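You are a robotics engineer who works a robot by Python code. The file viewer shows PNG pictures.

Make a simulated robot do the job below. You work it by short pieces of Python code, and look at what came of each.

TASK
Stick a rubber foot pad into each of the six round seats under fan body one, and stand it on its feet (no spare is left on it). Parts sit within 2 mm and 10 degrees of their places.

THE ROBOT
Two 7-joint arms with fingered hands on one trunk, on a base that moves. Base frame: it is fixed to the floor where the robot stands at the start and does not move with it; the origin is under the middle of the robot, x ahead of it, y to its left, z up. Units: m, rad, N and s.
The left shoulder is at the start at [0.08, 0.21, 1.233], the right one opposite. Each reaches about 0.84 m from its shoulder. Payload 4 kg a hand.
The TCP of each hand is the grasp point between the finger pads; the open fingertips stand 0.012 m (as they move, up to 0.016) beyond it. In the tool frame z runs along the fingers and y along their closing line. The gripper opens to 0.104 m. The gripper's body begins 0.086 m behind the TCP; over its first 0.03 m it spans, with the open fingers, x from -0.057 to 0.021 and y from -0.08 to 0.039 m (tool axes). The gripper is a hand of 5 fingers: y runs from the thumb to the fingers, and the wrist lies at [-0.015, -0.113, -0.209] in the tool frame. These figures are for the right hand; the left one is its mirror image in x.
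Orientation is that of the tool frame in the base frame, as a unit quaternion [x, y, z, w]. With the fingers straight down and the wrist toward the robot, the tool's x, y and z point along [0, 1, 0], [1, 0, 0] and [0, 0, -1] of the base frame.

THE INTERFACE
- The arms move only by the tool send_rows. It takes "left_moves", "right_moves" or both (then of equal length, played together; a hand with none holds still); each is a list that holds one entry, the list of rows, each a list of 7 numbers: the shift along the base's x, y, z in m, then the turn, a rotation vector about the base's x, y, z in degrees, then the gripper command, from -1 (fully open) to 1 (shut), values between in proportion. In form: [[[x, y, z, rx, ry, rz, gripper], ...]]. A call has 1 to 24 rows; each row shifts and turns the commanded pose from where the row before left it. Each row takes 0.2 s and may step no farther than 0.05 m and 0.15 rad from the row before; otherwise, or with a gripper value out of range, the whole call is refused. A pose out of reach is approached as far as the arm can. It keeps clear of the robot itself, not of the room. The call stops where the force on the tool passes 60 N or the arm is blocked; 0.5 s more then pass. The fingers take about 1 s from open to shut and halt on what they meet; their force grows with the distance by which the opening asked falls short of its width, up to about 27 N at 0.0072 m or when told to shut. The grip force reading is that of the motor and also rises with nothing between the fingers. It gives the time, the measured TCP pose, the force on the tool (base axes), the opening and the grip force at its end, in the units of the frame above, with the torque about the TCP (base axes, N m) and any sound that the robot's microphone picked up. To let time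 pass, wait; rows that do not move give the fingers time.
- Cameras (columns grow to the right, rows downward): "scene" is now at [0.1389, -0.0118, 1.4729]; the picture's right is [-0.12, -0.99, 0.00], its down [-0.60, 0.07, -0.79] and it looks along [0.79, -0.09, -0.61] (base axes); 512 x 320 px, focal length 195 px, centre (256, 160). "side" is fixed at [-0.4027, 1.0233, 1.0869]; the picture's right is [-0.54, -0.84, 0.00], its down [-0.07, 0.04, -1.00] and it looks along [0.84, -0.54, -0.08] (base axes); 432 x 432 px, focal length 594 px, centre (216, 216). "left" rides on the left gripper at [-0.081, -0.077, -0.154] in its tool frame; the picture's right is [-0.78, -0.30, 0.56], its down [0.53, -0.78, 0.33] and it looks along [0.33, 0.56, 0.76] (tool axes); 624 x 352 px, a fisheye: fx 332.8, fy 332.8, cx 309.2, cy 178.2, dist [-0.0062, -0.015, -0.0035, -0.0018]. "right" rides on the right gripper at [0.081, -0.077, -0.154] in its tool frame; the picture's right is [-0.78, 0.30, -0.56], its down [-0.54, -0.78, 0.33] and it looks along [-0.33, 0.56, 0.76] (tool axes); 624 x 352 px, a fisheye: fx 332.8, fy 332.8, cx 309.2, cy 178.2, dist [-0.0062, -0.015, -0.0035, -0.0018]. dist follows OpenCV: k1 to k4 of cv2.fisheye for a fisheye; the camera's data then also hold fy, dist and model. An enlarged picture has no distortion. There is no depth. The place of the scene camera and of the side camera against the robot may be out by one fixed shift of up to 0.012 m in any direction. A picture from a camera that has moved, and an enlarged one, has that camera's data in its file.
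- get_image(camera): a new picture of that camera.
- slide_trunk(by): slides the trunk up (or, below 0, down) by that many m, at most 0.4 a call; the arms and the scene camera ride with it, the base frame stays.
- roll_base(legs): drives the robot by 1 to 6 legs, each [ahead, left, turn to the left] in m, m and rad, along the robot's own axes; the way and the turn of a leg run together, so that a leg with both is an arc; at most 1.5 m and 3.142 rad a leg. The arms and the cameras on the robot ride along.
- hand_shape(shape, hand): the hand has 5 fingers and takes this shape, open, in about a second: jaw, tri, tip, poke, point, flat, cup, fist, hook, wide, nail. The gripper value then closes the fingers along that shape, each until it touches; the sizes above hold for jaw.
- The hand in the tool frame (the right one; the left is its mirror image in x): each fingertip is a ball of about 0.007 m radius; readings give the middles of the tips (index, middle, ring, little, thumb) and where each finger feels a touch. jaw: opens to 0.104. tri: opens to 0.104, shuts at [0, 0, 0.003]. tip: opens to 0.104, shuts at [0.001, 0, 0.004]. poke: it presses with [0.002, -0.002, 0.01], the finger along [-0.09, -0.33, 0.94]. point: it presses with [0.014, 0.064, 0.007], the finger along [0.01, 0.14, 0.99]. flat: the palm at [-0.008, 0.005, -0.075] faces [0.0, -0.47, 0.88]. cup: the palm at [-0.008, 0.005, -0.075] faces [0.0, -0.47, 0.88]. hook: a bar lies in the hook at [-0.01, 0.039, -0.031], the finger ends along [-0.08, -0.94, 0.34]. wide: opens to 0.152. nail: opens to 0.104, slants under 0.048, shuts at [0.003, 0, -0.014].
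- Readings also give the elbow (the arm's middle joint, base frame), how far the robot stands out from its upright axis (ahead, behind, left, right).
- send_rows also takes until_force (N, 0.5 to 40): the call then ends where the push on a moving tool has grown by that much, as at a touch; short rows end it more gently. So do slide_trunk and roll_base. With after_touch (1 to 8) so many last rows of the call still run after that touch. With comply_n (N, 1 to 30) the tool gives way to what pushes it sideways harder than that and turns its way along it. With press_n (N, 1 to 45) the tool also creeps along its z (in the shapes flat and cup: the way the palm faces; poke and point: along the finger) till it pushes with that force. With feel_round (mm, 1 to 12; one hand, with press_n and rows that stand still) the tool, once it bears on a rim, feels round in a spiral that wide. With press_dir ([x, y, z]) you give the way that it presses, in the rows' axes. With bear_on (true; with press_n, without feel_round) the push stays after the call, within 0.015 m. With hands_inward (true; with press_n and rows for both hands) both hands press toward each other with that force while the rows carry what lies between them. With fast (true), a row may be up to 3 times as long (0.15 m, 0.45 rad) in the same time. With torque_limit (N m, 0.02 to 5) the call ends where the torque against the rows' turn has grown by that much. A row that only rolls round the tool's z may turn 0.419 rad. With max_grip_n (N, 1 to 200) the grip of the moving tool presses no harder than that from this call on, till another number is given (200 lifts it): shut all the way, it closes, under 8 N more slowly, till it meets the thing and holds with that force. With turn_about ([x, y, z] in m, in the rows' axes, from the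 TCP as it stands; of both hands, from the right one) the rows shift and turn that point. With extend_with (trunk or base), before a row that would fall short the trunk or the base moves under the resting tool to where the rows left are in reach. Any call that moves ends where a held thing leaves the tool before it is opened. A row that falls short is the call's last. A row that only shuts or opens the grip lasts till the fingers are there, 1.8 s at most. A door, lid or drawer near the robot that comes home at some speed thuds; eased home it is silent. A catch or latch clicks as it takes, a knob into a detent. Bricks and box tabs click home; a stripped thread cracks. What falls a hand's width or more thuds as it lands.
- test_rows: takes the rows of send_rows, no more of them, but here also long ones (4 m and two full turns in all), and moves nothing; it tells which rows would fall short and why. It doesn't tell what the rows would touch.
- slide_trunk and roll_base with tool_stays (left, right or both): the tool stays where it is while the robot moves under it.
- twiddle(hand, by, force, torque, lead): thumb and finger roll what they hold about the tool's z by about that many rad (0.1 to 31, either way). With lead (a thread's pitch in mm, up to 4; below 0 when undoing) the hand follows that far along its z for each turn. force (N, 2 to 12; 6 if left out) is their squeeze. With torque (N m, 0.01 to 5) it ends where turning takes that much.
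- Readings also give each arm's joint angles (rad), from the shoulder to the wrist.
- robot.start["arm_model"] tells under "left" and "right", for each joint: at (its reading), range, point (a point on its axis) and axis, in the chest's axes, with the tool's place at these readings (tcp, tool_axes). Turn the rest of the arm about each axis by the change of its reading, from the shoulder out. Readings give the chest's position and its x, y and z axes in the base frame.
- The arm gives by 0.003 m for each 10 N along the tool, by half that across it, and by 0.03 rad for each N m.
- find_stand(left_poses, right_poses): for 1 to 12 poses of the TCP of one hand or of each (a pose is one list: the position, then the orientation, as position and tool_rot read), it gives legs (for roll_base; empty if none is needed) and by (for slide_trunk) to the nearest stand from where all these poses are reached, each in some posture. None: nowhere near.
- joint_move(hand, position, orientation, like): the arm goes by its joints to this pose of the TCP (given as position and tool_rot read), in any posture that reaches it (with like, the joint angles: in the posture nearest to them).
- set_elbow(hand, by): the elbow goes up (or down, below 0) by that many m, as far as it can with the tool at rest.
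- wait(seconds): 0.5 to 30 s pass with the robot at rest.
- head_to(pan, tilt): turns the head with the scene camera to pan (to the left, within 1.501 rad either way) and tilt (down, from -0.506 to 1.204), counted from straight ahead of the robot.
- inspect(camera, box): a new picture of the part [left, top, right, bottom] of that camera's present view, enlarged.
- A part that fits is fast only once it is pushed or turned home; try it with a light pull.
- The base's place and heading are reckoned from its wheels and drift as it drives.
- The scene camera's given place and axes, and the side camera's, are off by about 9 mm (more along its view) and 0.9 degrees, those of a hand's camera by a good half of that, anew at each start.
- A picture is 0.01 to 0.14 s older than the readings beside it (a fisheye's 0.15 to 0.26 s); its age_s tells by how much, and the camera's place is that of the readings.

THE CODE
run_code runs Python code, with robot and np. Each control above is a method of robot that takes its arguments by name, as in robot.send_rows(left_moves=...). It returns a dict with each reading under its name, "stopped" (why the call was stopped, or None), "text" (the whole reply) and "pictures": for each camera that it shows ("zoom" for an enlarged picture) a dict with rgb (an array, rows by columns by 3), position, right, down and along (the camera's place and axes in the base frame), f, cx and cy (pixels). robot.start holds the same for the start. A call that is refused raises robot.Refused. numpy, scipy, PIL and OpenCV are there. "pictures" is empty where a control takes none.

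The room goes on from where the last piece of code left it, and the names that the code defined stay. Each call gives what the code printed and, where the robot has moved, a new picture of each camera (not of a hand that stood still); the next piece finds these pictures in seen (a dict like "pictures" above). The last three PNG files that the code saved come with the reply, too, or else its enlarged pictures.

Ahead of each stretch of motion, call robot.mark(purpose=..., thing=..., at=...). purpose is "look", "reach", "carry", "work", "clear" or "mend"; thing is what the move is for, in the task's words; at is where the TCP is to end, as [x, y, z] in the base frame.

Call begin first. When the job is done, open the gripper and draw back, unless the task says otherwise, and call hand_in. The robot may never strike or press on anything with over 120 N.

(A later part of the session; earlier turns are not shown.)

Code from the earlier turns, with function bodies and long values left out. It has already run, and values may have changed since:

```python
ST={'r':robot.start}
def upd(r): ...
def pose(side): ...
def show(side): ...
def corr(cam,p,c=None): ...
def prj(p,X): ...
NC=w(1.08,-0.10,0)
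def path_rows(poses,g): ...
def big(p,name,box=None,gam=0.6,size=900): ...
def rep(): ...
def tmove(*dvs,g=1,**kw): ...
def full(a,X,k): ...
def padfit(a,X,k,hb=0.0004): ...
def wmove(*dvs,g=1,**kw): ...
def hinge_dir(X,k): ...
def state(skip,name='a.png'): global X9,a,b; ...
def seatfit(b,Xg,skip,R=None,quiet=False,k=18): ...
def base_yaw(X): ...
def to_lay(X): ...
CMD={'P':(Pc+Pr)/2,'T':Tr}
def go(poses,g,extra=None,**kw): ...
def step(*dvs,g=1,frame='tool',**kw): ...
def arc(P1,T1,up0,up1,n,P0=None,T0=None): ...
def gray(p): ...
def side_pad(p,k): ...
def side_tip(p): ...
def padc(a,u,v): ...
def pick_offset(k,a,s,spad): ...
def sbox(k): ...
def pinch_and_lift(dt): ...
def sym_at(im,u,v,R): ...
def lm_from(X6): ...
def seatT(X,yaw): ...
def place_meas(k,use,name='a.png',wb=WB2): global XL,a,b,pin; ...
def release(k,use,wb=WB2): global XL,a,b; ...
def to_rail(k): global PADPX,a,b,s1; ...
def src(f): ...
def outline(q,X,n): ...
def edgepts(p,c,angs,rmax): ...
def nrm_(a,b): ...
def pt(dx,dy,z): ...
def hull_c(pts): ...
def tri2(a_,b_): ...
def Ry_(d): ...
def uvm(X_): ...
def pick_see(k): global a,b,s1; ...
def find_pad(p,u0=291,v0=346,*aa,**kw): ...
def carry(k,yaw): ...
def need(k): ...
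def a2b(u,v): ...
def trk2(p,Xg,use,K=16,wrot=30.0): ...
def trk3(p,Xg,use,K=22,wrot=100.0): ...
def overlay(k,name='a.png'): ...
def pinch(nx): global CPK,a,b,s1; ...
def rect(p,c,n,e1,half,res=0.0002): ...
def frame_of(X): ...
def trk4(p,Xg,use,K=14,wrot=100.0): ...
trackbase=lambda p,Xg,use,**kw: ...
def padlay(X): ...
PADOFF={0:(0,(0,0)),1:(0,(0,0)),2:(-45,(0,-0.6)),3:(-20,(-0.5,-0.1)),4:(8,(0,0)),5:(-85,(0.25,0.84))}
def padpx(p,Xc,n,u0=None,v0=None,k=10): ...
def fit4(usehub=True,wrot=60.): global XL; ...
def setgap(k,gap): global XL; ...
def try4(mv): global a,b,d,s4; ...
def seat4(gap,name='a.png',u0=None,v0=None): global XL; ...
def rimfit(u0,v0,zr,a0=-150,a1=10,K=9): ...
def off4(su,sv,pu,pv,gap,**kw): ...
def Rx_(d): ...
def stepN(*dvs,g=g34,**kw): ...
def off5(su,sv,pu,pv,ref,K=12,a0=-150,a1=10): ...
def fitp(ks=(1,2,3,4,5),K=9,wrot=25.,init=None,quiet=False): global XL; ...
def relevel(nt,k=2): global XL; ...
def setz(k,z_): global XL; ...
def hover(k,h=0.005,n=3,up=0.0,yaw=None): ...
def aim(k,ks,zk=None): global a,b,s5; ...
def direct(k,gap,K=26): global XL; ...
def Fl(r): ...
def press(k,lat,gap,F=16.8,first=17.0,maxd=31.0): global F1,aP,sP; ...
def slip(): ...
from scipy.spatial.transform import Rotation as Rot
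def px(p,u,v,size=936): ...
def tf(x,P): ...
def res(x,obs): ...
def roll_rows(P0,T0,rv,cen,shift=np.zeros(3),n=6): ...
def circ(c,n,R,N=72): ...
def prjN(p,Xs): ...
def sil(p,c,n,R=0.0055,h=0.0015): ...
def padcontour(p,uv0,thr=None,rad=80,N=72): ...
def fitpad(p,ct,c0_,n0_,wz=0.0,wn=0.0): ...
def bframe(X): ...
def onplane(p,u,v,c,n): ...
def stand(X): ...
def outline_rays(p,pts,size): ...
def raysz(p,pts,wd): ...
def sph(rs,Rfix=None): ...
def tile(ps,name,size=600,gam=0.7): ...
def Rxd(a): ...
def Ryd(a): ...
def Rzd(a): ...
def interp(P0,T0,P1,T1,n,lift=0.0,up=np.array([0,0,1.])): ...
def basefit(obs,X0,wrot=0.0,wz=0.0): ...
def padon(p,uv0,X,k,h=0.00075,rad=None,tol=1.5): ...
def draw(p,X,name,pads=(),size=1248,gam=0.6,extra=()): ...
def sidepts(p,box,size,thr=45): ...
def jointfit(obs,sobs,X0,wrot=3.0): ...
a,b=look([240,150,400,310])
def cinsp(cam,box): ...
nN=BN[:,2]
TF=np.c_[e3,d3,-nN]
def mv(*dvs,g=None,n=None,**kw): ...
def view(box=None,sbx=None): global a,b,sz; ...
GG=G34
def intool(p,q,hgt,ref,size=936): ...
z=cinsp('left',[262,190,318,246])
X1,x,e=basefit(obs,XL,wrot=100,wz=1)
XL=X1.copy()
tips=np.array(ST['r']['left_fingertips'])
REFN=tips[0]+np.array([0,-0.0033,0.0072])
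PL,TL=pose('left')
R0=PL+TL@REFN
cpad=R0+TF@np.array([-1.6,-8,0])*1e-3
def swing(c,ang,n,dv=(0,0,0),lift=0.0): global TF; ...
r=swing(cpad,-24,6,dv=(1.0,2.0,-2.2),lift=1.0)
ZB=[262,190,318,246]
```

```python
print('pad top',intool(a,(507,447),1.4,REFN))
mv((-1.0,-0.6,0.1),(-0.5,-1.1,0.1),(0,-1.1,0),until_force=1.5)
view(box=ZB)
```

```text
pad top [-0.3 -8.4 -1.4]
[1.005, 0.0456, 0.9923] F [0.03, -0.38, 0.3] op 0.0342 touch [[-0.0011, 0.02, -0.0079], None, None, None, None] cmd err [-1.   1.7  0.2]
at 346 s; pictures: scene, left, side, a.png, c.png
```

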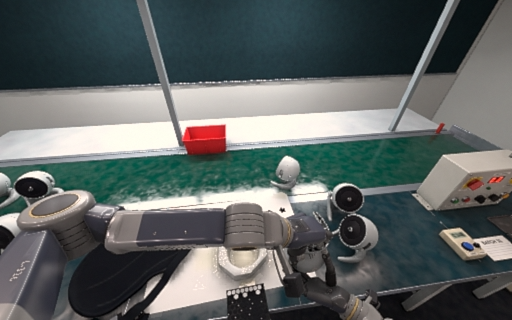

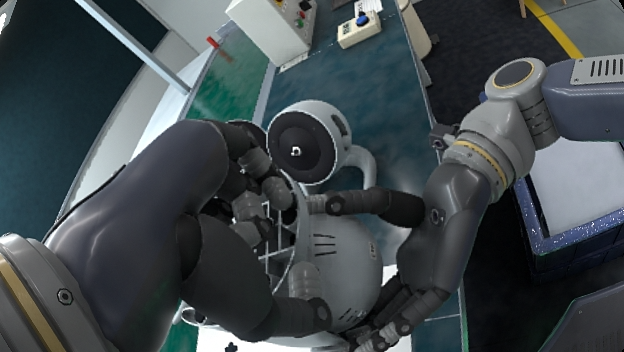

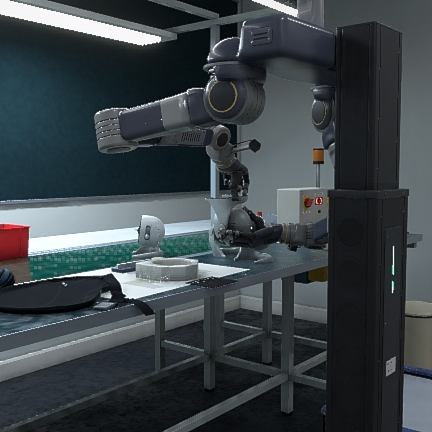

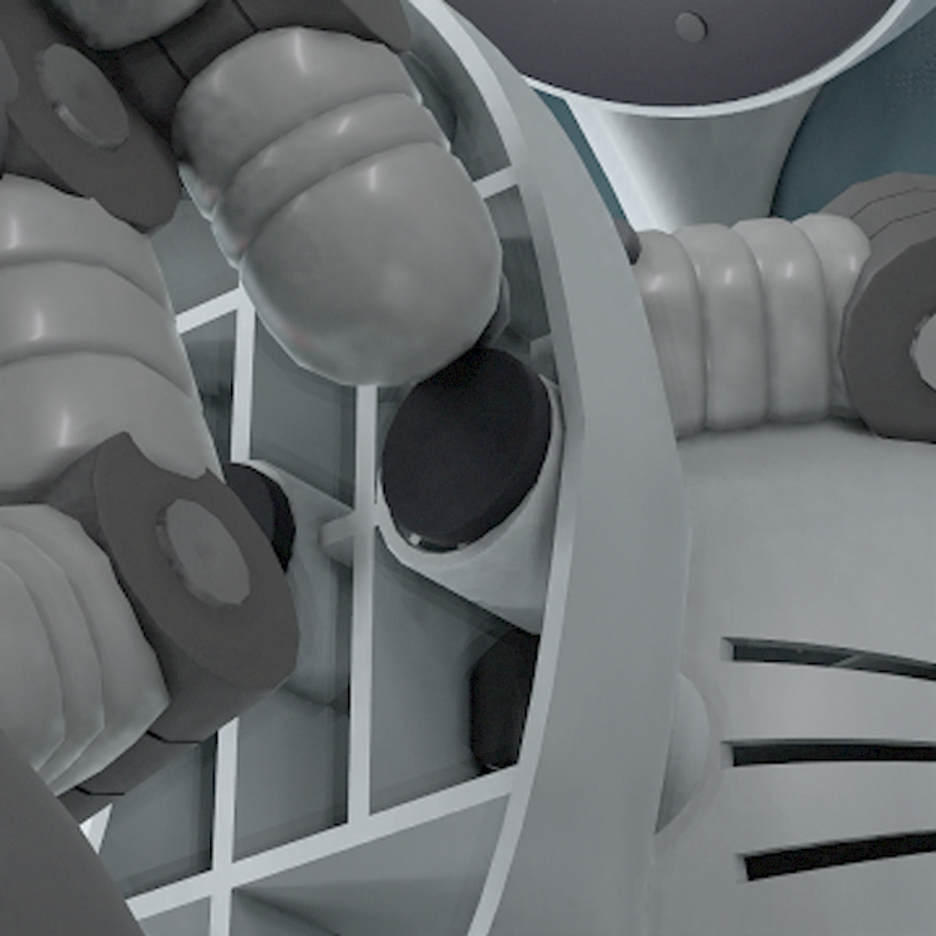

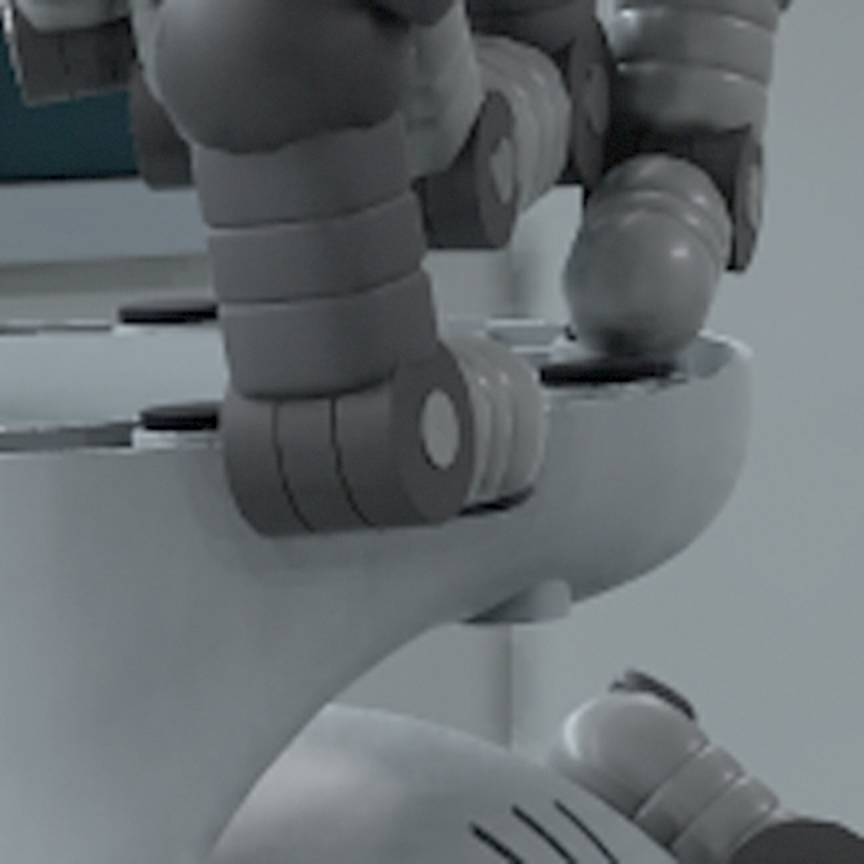

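```python
obs=[(a,11,px(a,359,831),0),(a,6,px(a,222,880),0),(a,9,px(a,366,518),0),(a,7,px(a,245,296),0)]
X1,x,e=basefit(obs,XL,wrot=100,wz=1); print(np.round(x[:3]*1e3,1),np.round(np.degrees(x[3:]),1),np.round(e,2))
o=padon(a,px(a,462,445),X1,3); print(o[:3])
q=(np.array(prj(a,X1[3]))+.5)*1.5-.5; h3=intool(a,q,0.3,REFN); print(q,h3)
PL,TL=pose('left'); R0=PL+TL@REFN
S3=R0+TF@(h3-np.array([1.6,0,0]))*1e-3       # seat 3 in the arm's own measure
print('arm minus camera',np.round((S3-X1[3])*1e3,1))
XL=X1.copy(); DK=S3-X1[3]
def nailpose(k,yaw,r,h,x=0.0,lean=-9):
    """index nail's front edge r mm out from seat k's axis, h mm over the rim"""
    T0_=seatT(XL,yaw); T_=T0_@Rxd(lean)
    return XL[k]+DK+T0_@np.array([x,r,-h])*1e-3-T_@REFN,T_,T0_
P1,T1,TF1=nailpose(4,-122,9.5,3.0)
ps=[(CMD['P']+TF@np.array([0,1.5,-1.0])*1e-3,CMD['T']),(CMD['P']+TF@np.array([0,2.5,-7.0])*1e-3,CMD['T'])]
Pa=CMD['P']+TF@np.array([0,3,-14.0])*1e-3
ps+=[(Pa,CMD['T'])]+interp(Pa,CMD['T'],P1+nN*0.011,T1,10,lift=0.003)[1:]+[(P1+nN*0.005,T1),(P1+nN*0.001,T1),(P1,T1)]
rows=path_rows([(CMD['P'],CMD['T'])]+ps,GG); print(np.round(np.abs(np.array(rows)).max(0),3))
print(robot.test_rows(left_moves=[rows])['text'][:400])
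```

```text
[-1.1 -0.2 -0.4] [ 0.1 -0.  -0.1] [ 0.89 -1.32 -0.63  1.15 -0.62  0.73  0.3  -0.6   0.12 -0.   -0.25 -0.41]
(array([-0.59, -0.65]), 58, np.float64(-0.02))
[465.2661 464.3093] [ 1.  -8.9 -0.3]
arm minus camera [-1.  -1.1 -0.2]
[0.006 0.004 0.007 0.019 0.566 6.686 0.346]
every row is in reach
left fingertips at the last pose, as now bent (base frame): [[1.039, 0.0, 1.017], [1.054, 0.033, 1.043], [1.071, 0.035, 1.05], [1.083, 0.036, 1.056], [1.046, 0.047, 1.006]]
at 346 s; pictures: scene, side
```

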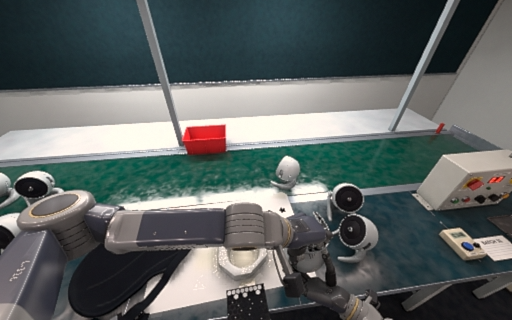

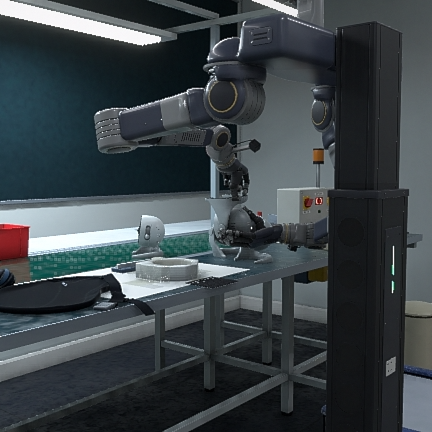

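```python
P1,T1,TF1=nailpose(4,-131,9.5,3.0)
ps=[(CMD['P']+TF@np.array([0,1.5,-1.0])*1e-3,CMD['T']),(CMD['P']+TF@np.array([0,2.5,-7.0])*1e-3,CMD['T'])]
Pa=CMD['P']+TF@np.array([0,3,-14.0])*1e-3
ps+=[(Pa,CMD['T'])]+interp(Pa,CMD['T'],P1+nN*0.011,T1,11,lift=0.003)[1:]+[(P1+nN*0.005,T1),(P1+nN*0.001,T1),(P1,T1)]
rows=path_rows([(CMD['P'],CMD['T'])]+ps,GG); print(np.round(np.abs(np.array(rows)).max(0),3))
t=robot.test_rows(left_moves=[rows])['text']; print(t[:100])
if 'every row' in t:
    robot.mark(purpose='work',thing='foot pad 4 (try whether it is fast)',at=[float(x) for x in P1])
    r=go(ps,GG); TF=TF1; print(r['stopped'])
    SBX=[228,186,252,210]
    view(box=ZB); b=cinsp('left',[200,150,402,352]); big(b,'b.png',size=1100,gam=0.55)
```

```text
[0.006 0.004 0.007 0.012 0.611 7.436 0.346]
every row is in reach
left fingertips at the last pose, as now bent (base frame): [[1.037, 0.0, 1.01
None
[1.0445, 0.0188, 0.9982] F [0.22, -0.23, 0.0] op 0.0339 touch None cmd err [-0.7  1.  -0.2]
at 350 s; pictures: scene, left, side, a.png, c.png, b.png
```

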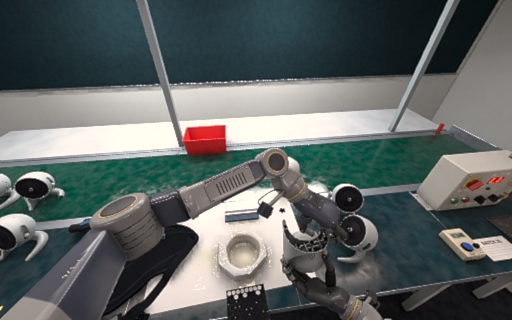

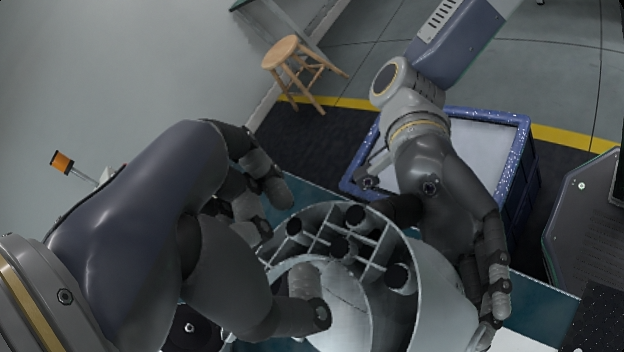

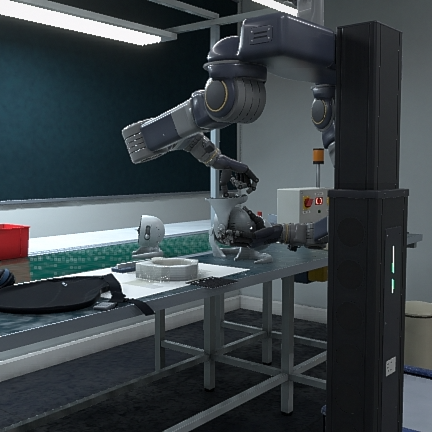

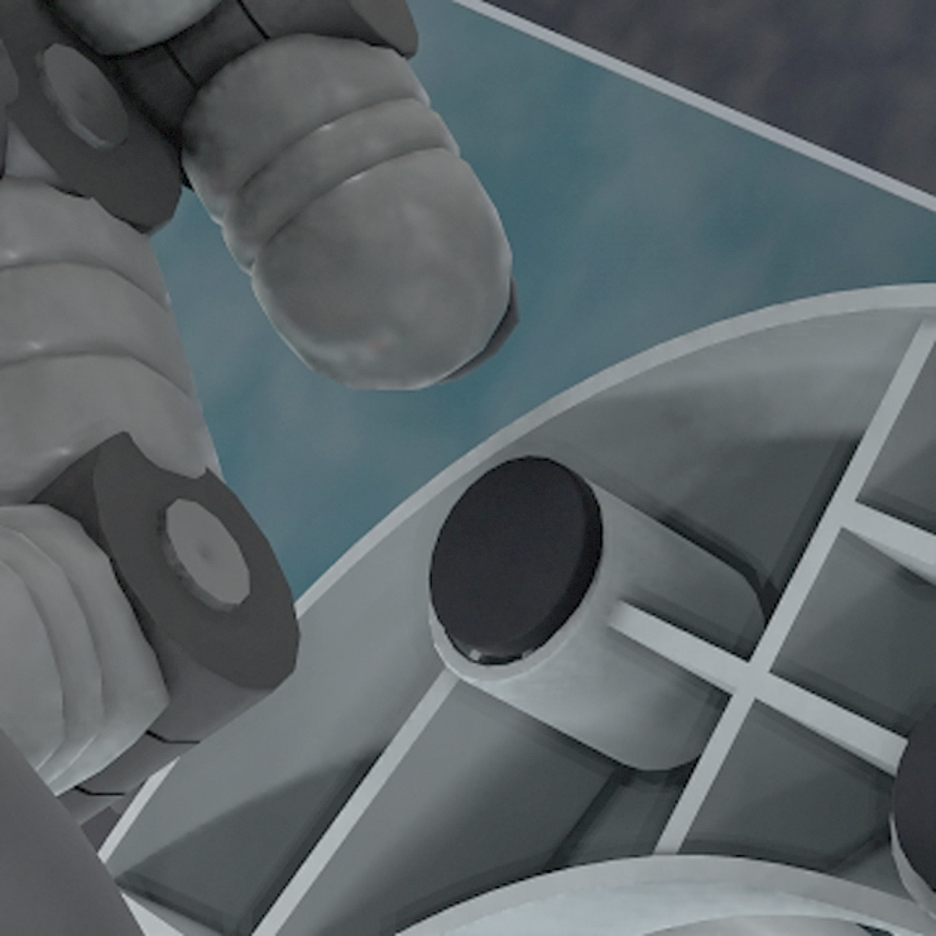

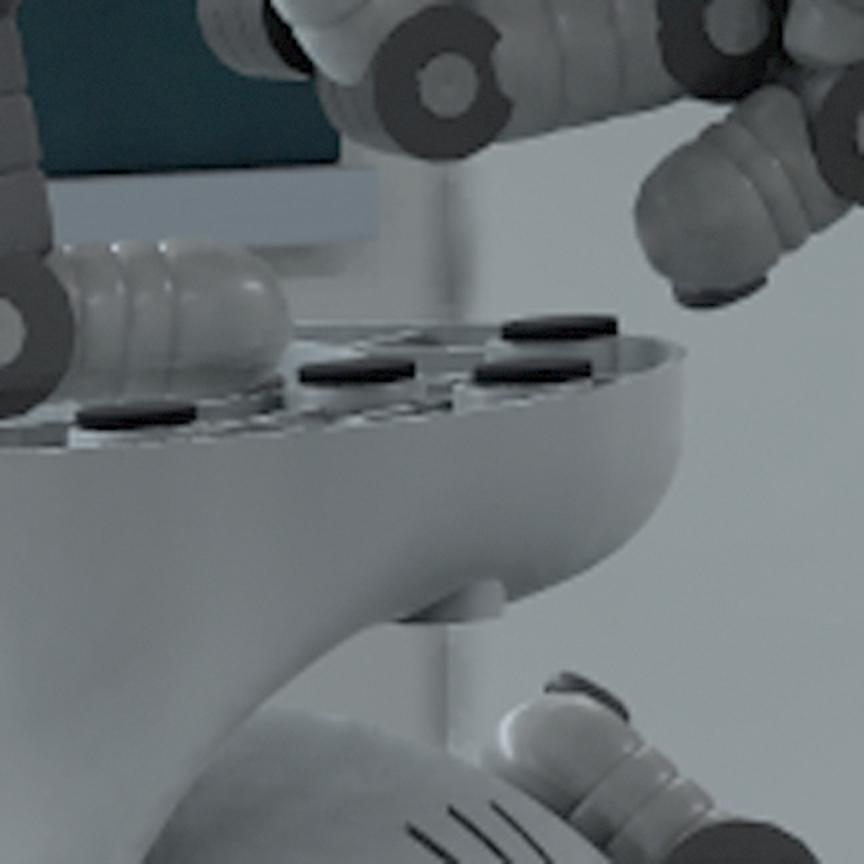

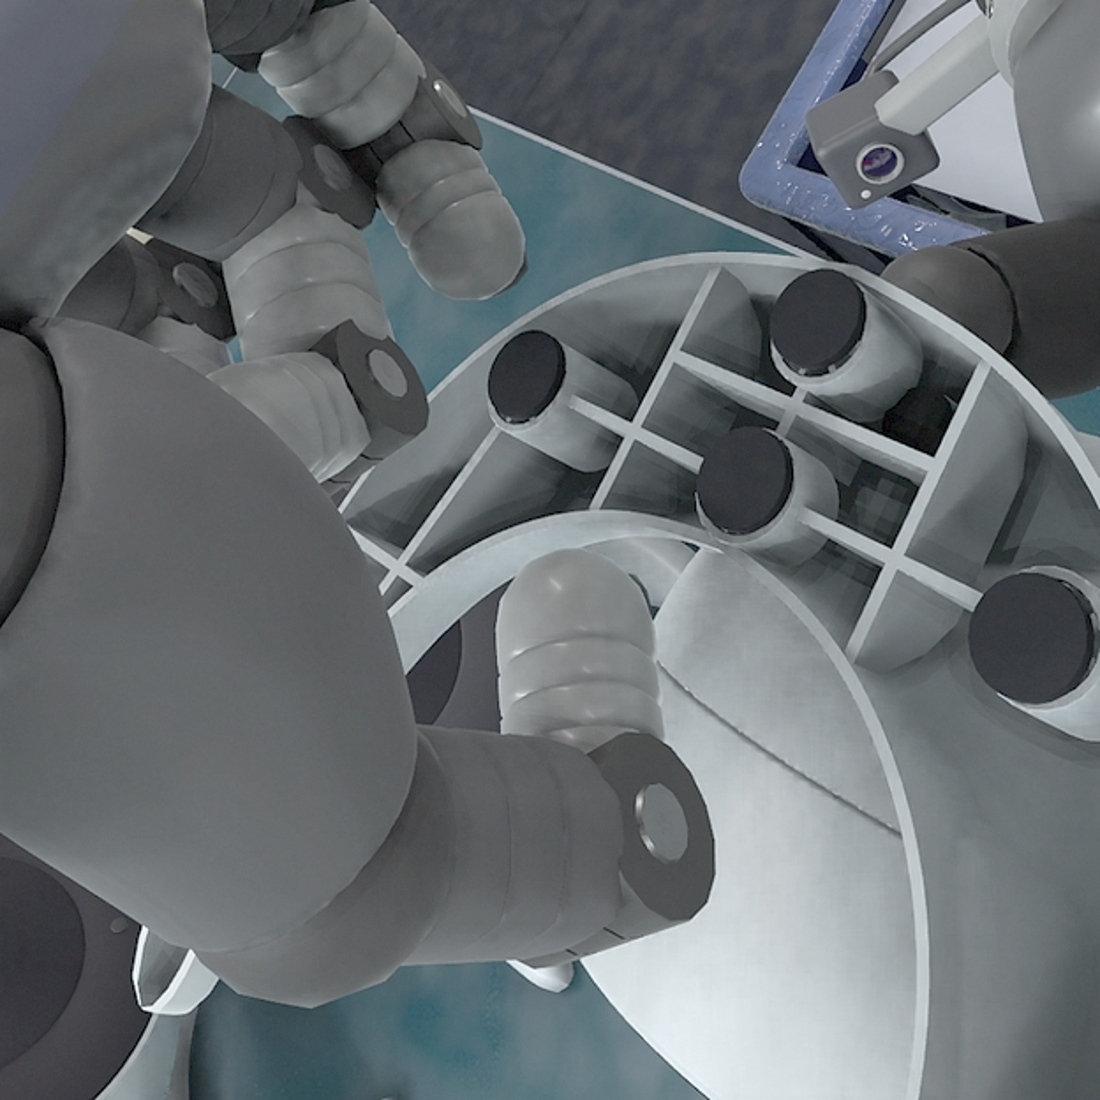

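```python
S1=1100
obs=[(b,7,px(b,631,432,S1),0),(b,6,px(b,896,557,S1),0),(b,10,px(b,675,354,S1),0),(b,11,px(b,935,463,S1),0),(b,8,px(b,396,568,S1),0),(b,9,px(b,793,405,S1),0)]
X1,x,e=basefit(obs,XL,wrot=60,wz=0.5); print(np.round(x[:3]*1e3,1),np.round(np.degrees(x[3:]),1),np.round(e,2))
pc={}
for k,q in {1:(1030,637),2:(742,480),3:(815,320),4:(524,376)}.items():
    o=padon(b,px(b,*q,S1),X1,k); pc[k]=o[3]; print(k,o[:3])
draw(b,X1,'b.png',pads=pc.values(),size=1100)
A4=a
sc=corr('scene',robot.get_image(camera='scene')['pictures']['scene']); u_,v_=prj(sc,XL[5])
z5=cinsp('scene',[int(u_-14),int(v_-9),int(u_+14),int(v_+9)]); big(z5,'c.png',size=1024)
u_,v_=prj(sc,XL[2]); z3=cinsp('scene',[int(u_-32),int(v_-28),int(u_+32),int(v_+12)]); big(z3,'a.png',size=1024)
```

```text
[4.2 0.6 0.4] [-0.4  0.   0. ] [ 1.23 -1.11 -0.83  1.2  -1.39  1.47  0.45 -1.46 -0.11 -0.17  0.66  0.1  -0.42  0.02  0.01  0.16]
1 (array([ 0.46, -0.73]), 60, np.float64(0.07))
2 (array([-0.45,  0.09]), 51, np.float64(0.05))
3 (array([-0.77, -0.68]), 52, np.float64(0.07))
4 (array([-0.77, -0.04]), 66, np.float64(0.07))
at 350 s; pictures: b.png, c.png, a.png
```

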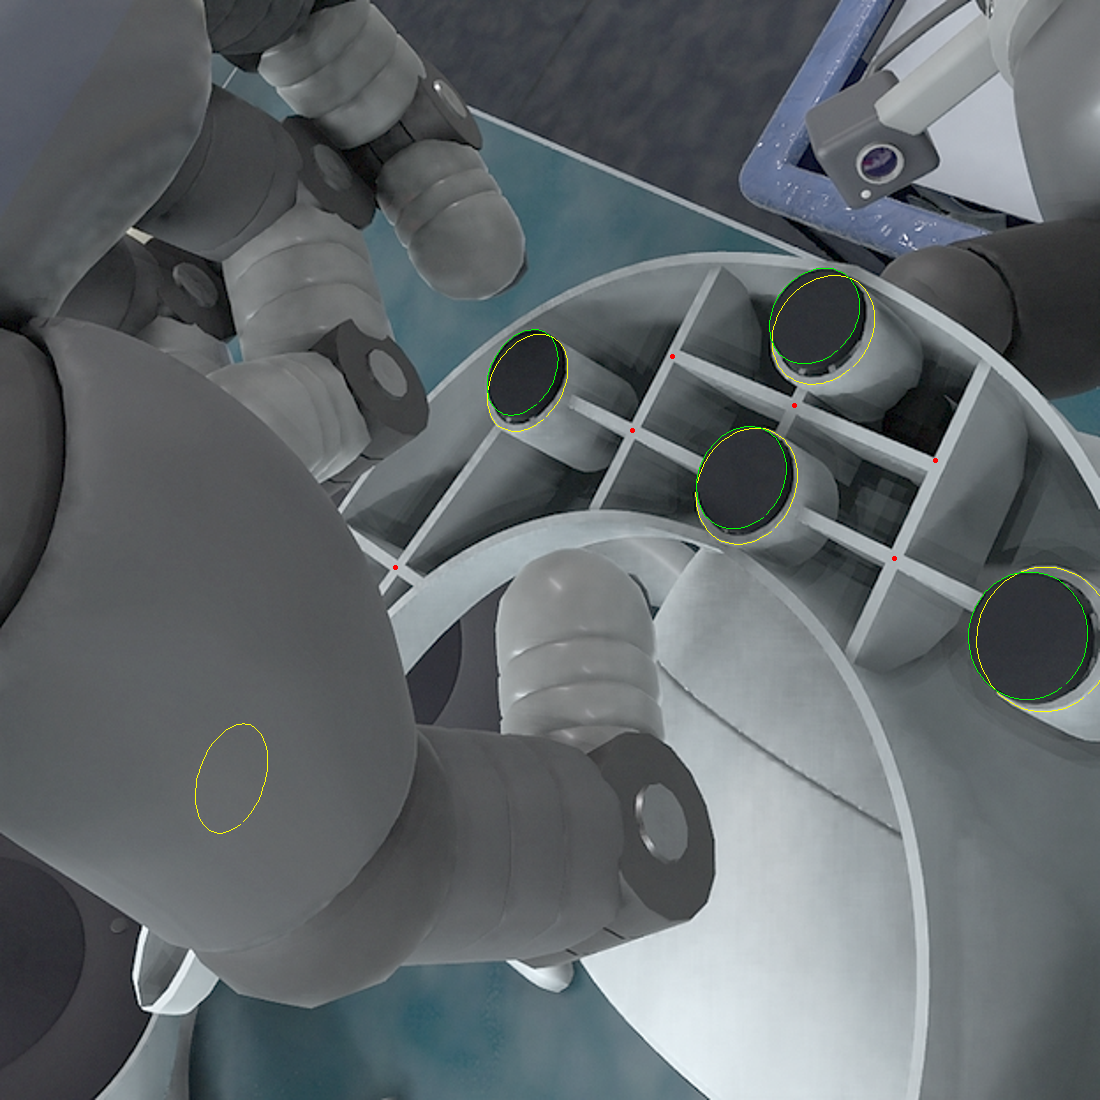

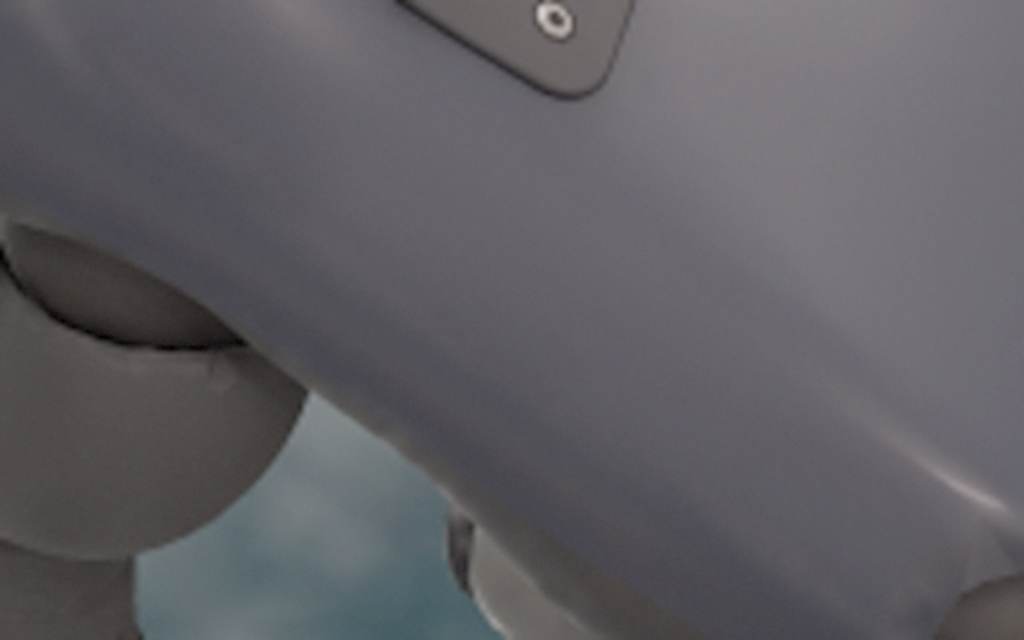

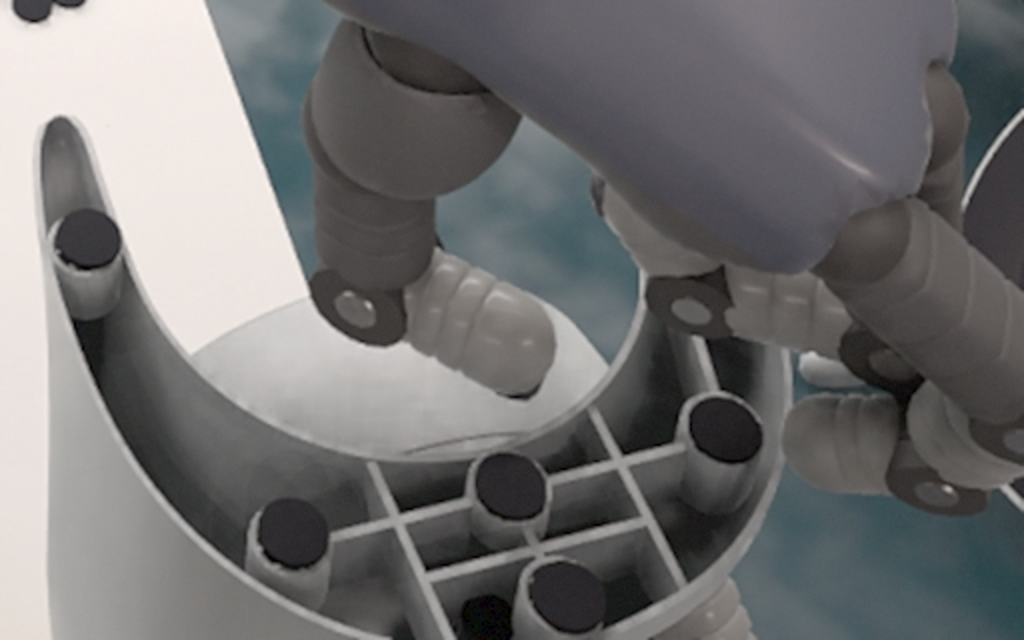

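```python
print('pad top',intool(a,(510,553),-0.6,REFN))
mv((0,-1.2,1.0),(0,-1.5,0.8),(0,-1.2,0.2),until_force=1.2)
view(box=ZB)
```

```text
pad top [  3.9 -13.9   0.3]
[1.0466, 0.0217, 0.9949] F [-0.51, -0.1, 0.24] op 0.0339 touch None cmd err [0.3 1.3 0.9]
at 352 s; pictures: scene, left, side, a.png, c.png
```

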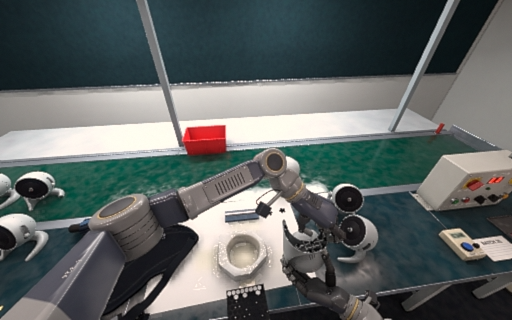

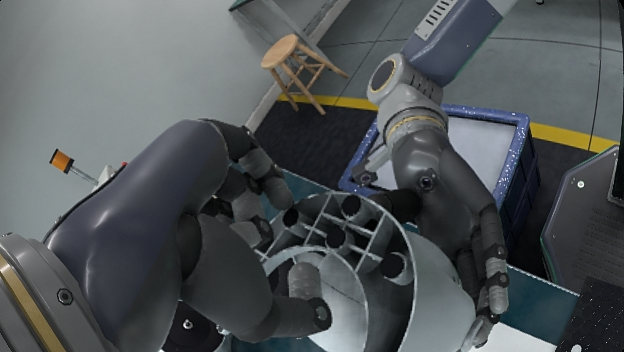

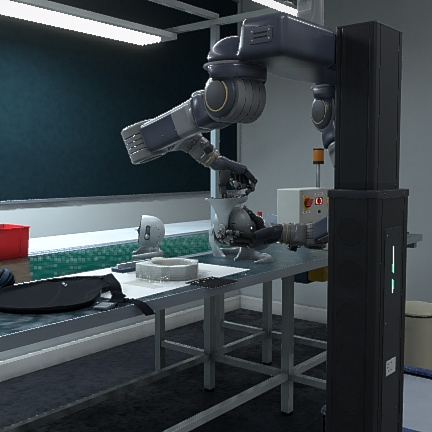

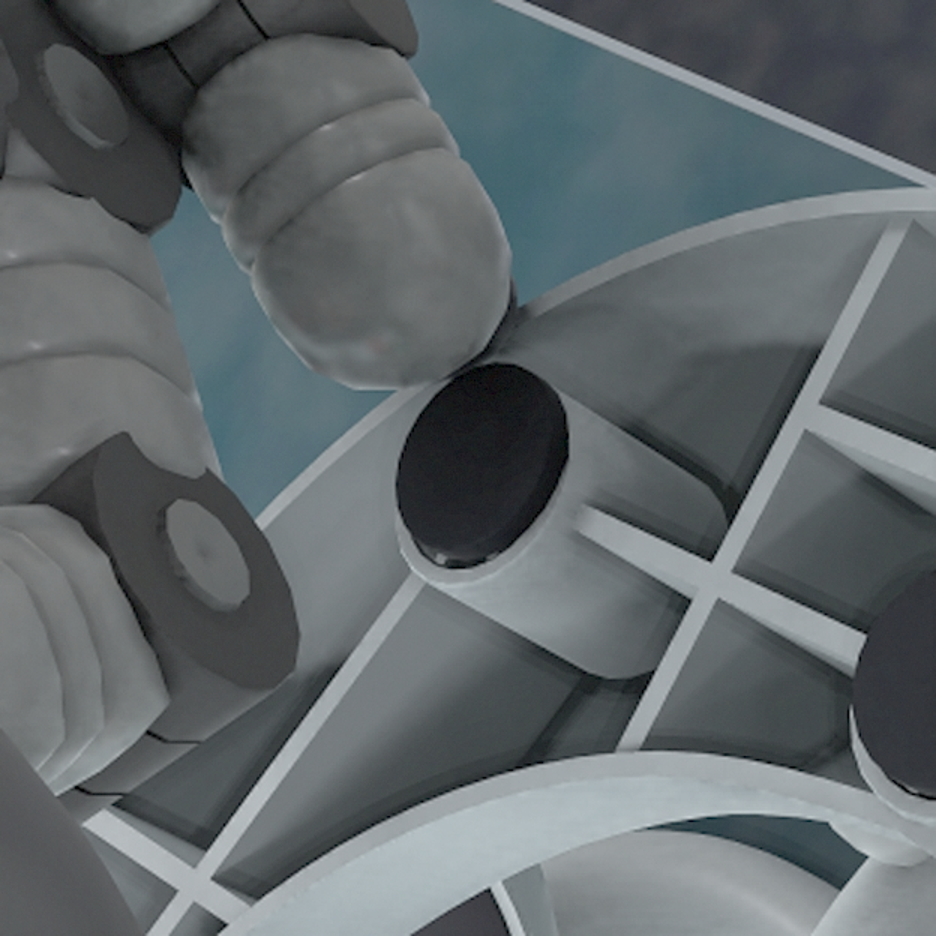

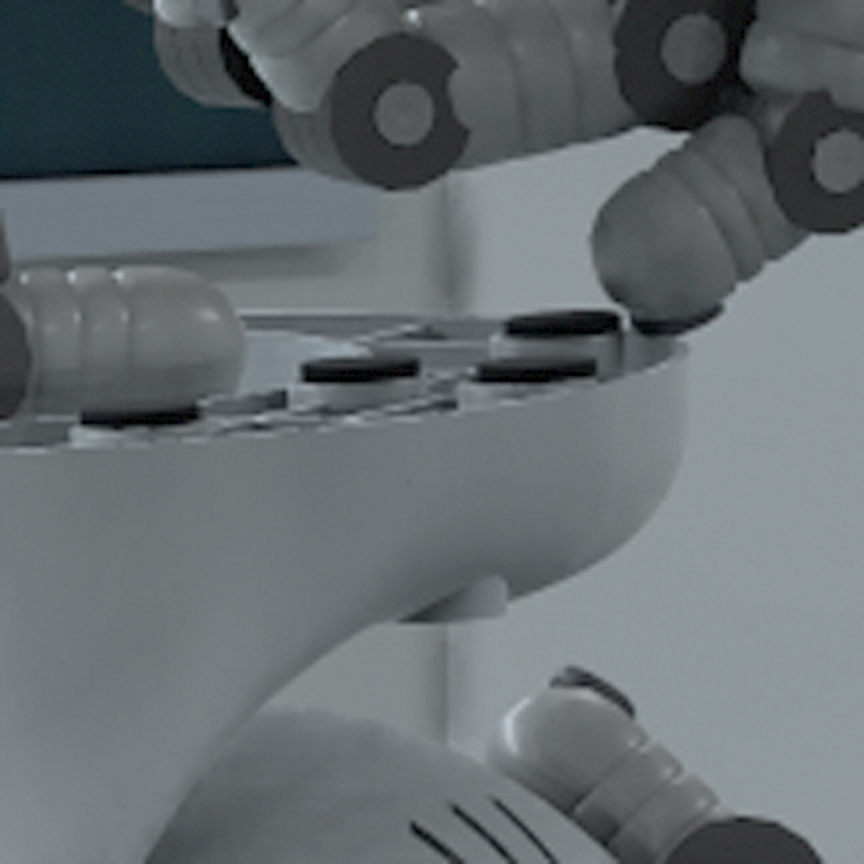

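```python
A4=a
mv((0.5,-0.6,-0.5),(0.3,-1.0,-0.1),(0,-1.0,0),until_force=1.2)
view(box=ZB)
```

```text
[1.0479, 0.0244, 0.9955] F [-0.36, -0.3, -0.26] op 0.0346 touch [[0.0005, 0.0209, -0.0085], None, None, None, None] cmd err [-0.   1.   0.7]
at 353 s; pictures: scene, side, a.png, c.png
```

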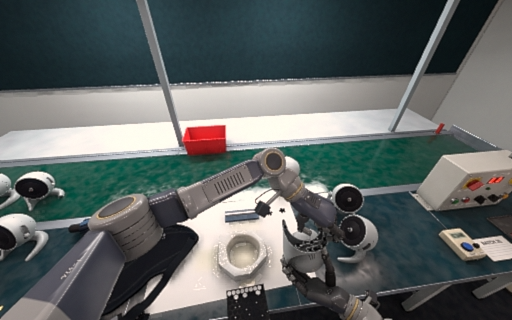

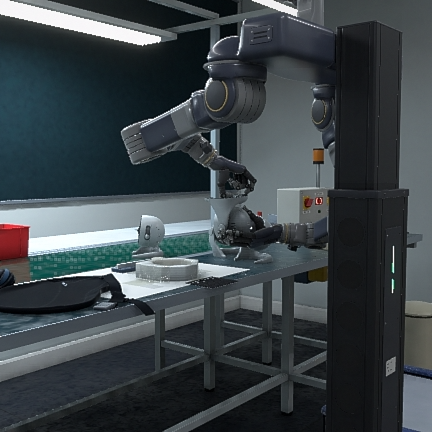

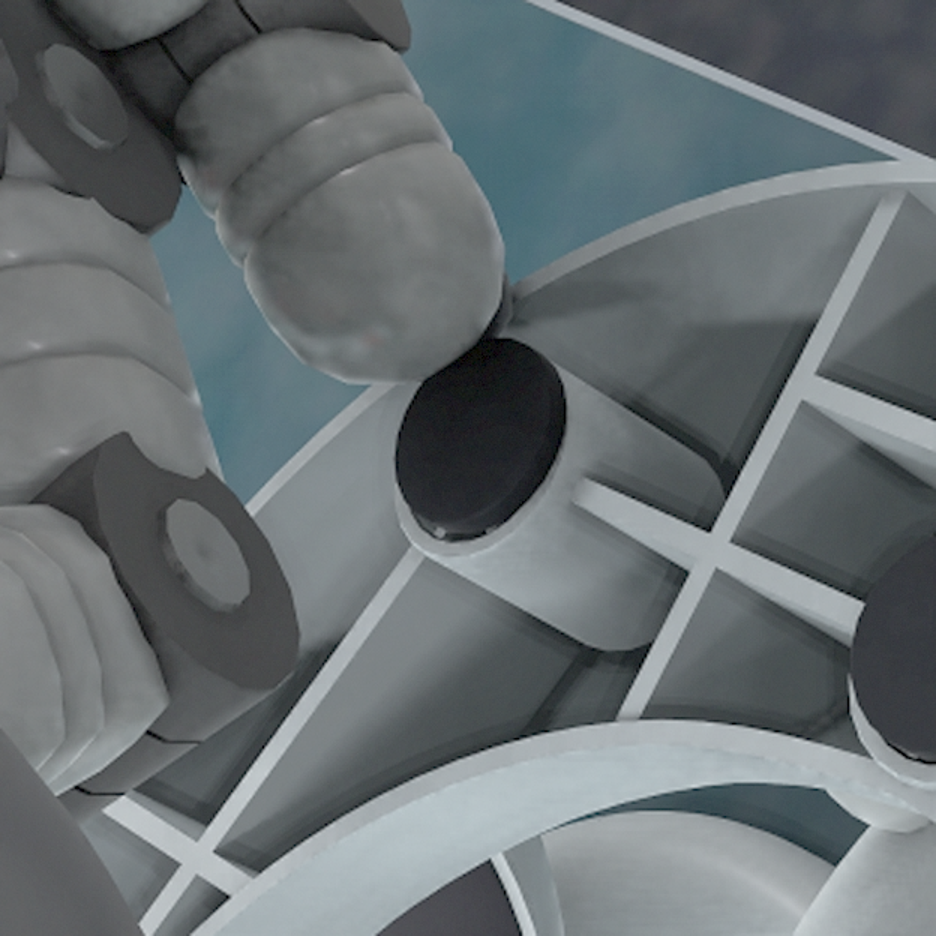

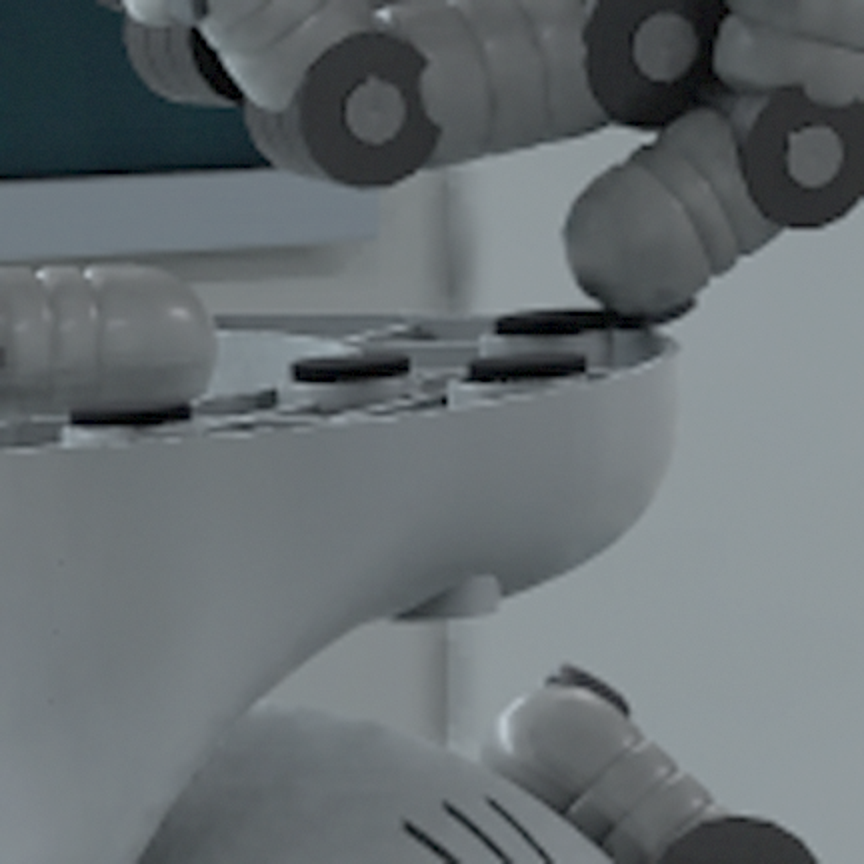

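```python
mv((0,-0.7,-0.25),(0,-0.7,-0.25),until_force=1.2)
r=upd(robot.wait(seconds=1.0)); print(r['left_mean force'])
view(box=ZB)
```

```text
STOPPED: stopped in row 2 (left hand): the force on the tool changed by as much as was asked; the commanded pose now lies on the row's line, as far along as the tool got
STOP stopped in row 2 (left hand): the force on the tool changed by as much as was asked; the commanded pose now lies on the row's line, as far along as the tool got
[-0.32, -0.03, 0.11]
[1.0495, 0.0255, 0.9952] F [-0.03, 0.3, 0.01] op 0.0339 touch None cmd err [-0.1  0.2  0. ]
at 356 s; pictures: scene, side, a.png, c.png
```

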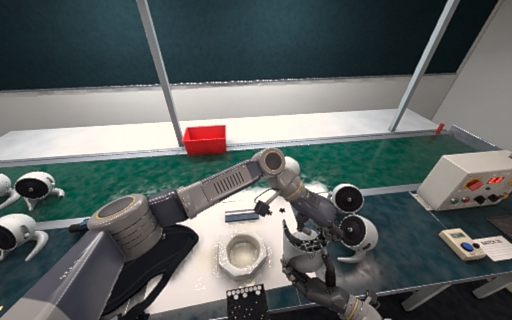

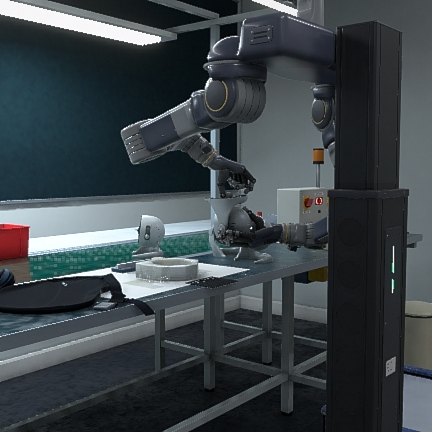

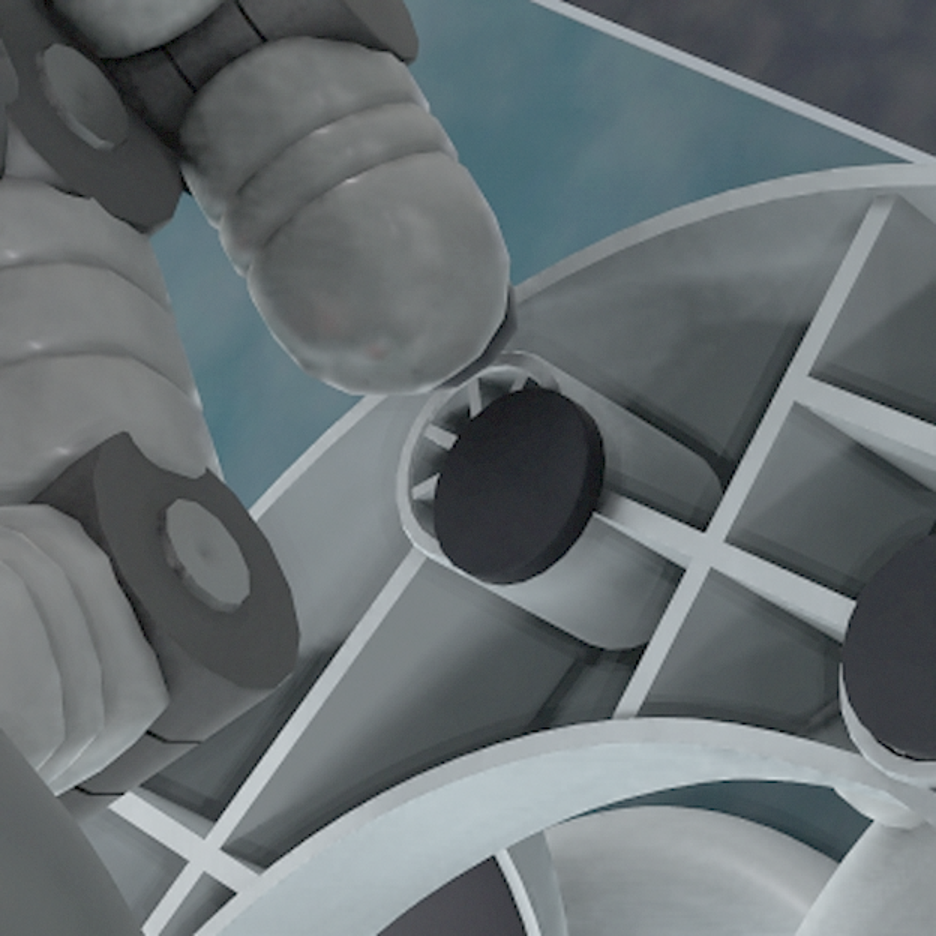

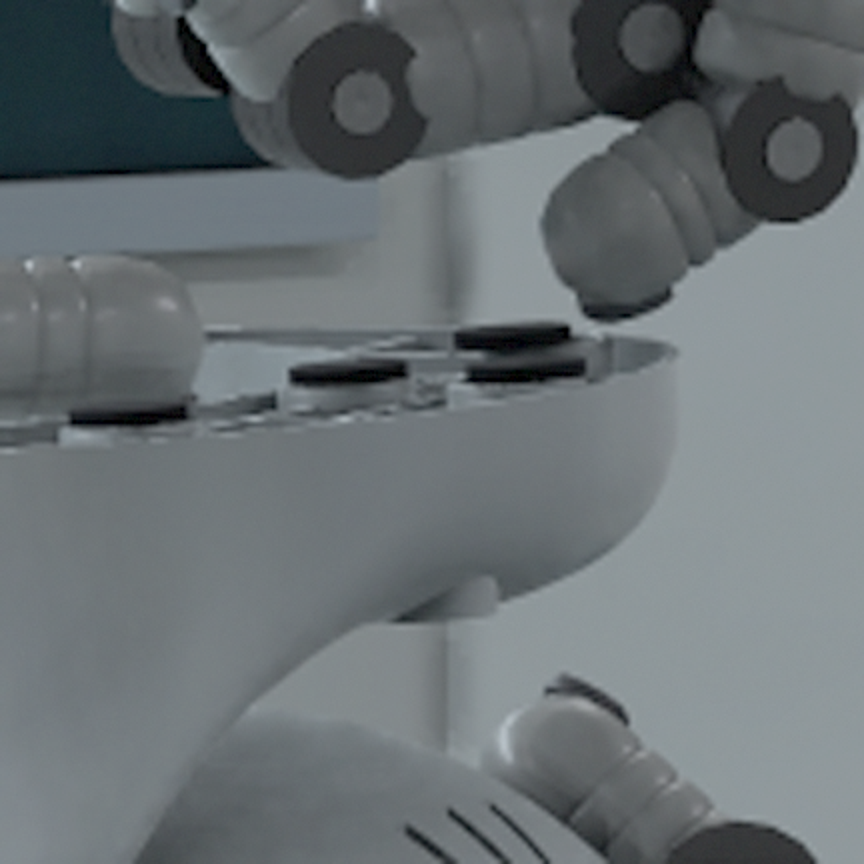

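```python
print(PADOFF if not isinstance(PADOFF,dict) else {k:np.round(v,2) for k,v in PADOFF.items()})
print('NC',NC, np.round(uvm(NC)) if len(NC)==3 else '')
sN=cinsp('side',[125,195,275,300]); big(sN,'a.png',size=1296)
cN=cinsp('scene',[205,220,365,320]); big(cN,'b.png',size=1280)
rN=cinsp('right',[230,0,500,130]); big(rN,'c.png',size=1248)
for p in (sN,cN,rN): print(p['rgb'].shape,p['f'])
```

```text
Traceback (most recent call last):
  File "code254", line 2, in <module>
    print(PADOFF if not isinstance(PADOFF,dict) else {k:np.round(v,2) for k,v in PADOFF.items()})
                                                        ~~~~~~~~^^^^^
ValueError: setting an array element with a sequence. The requested array has an inhomogeneous shape after 1 dimensions. The detected shape was (2,) + inhomogeneous part.
at 356 s; pictures: none, as the robot has not moved
```

```python
print(PADOFF)
print('NC',NC)
sN=cinsp('side',[125,195,275,300]); big(sN,'a.png',size=1296)
cN=cinsp('scene',[205,220,365,320]); big(cN,'b.png',size=1280)
rN=cinsp('right',[230,0,500,130]); big(rN,'c.png',size=1248)
for p in (sN,cN,rN): print(p['rgb'].shape,p['f'])
```

```text
{0: (0, (0, 0)), 1: (0, (0, 0)), 2: (-45, (0, -0.6)), 3: (-20, (-0.5, -0.1)), 4: (8, (0.35, -0.8)), 5: (-85, (0.25, 0.84))}
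NC [1.058  0.2386 0.    ]
(432, 432, 3) 1709.2
(320, 512, 3) 623.5
(624, 624, 3) 616.1
at 356 s; pictures: a.png, b.png, c.png
```

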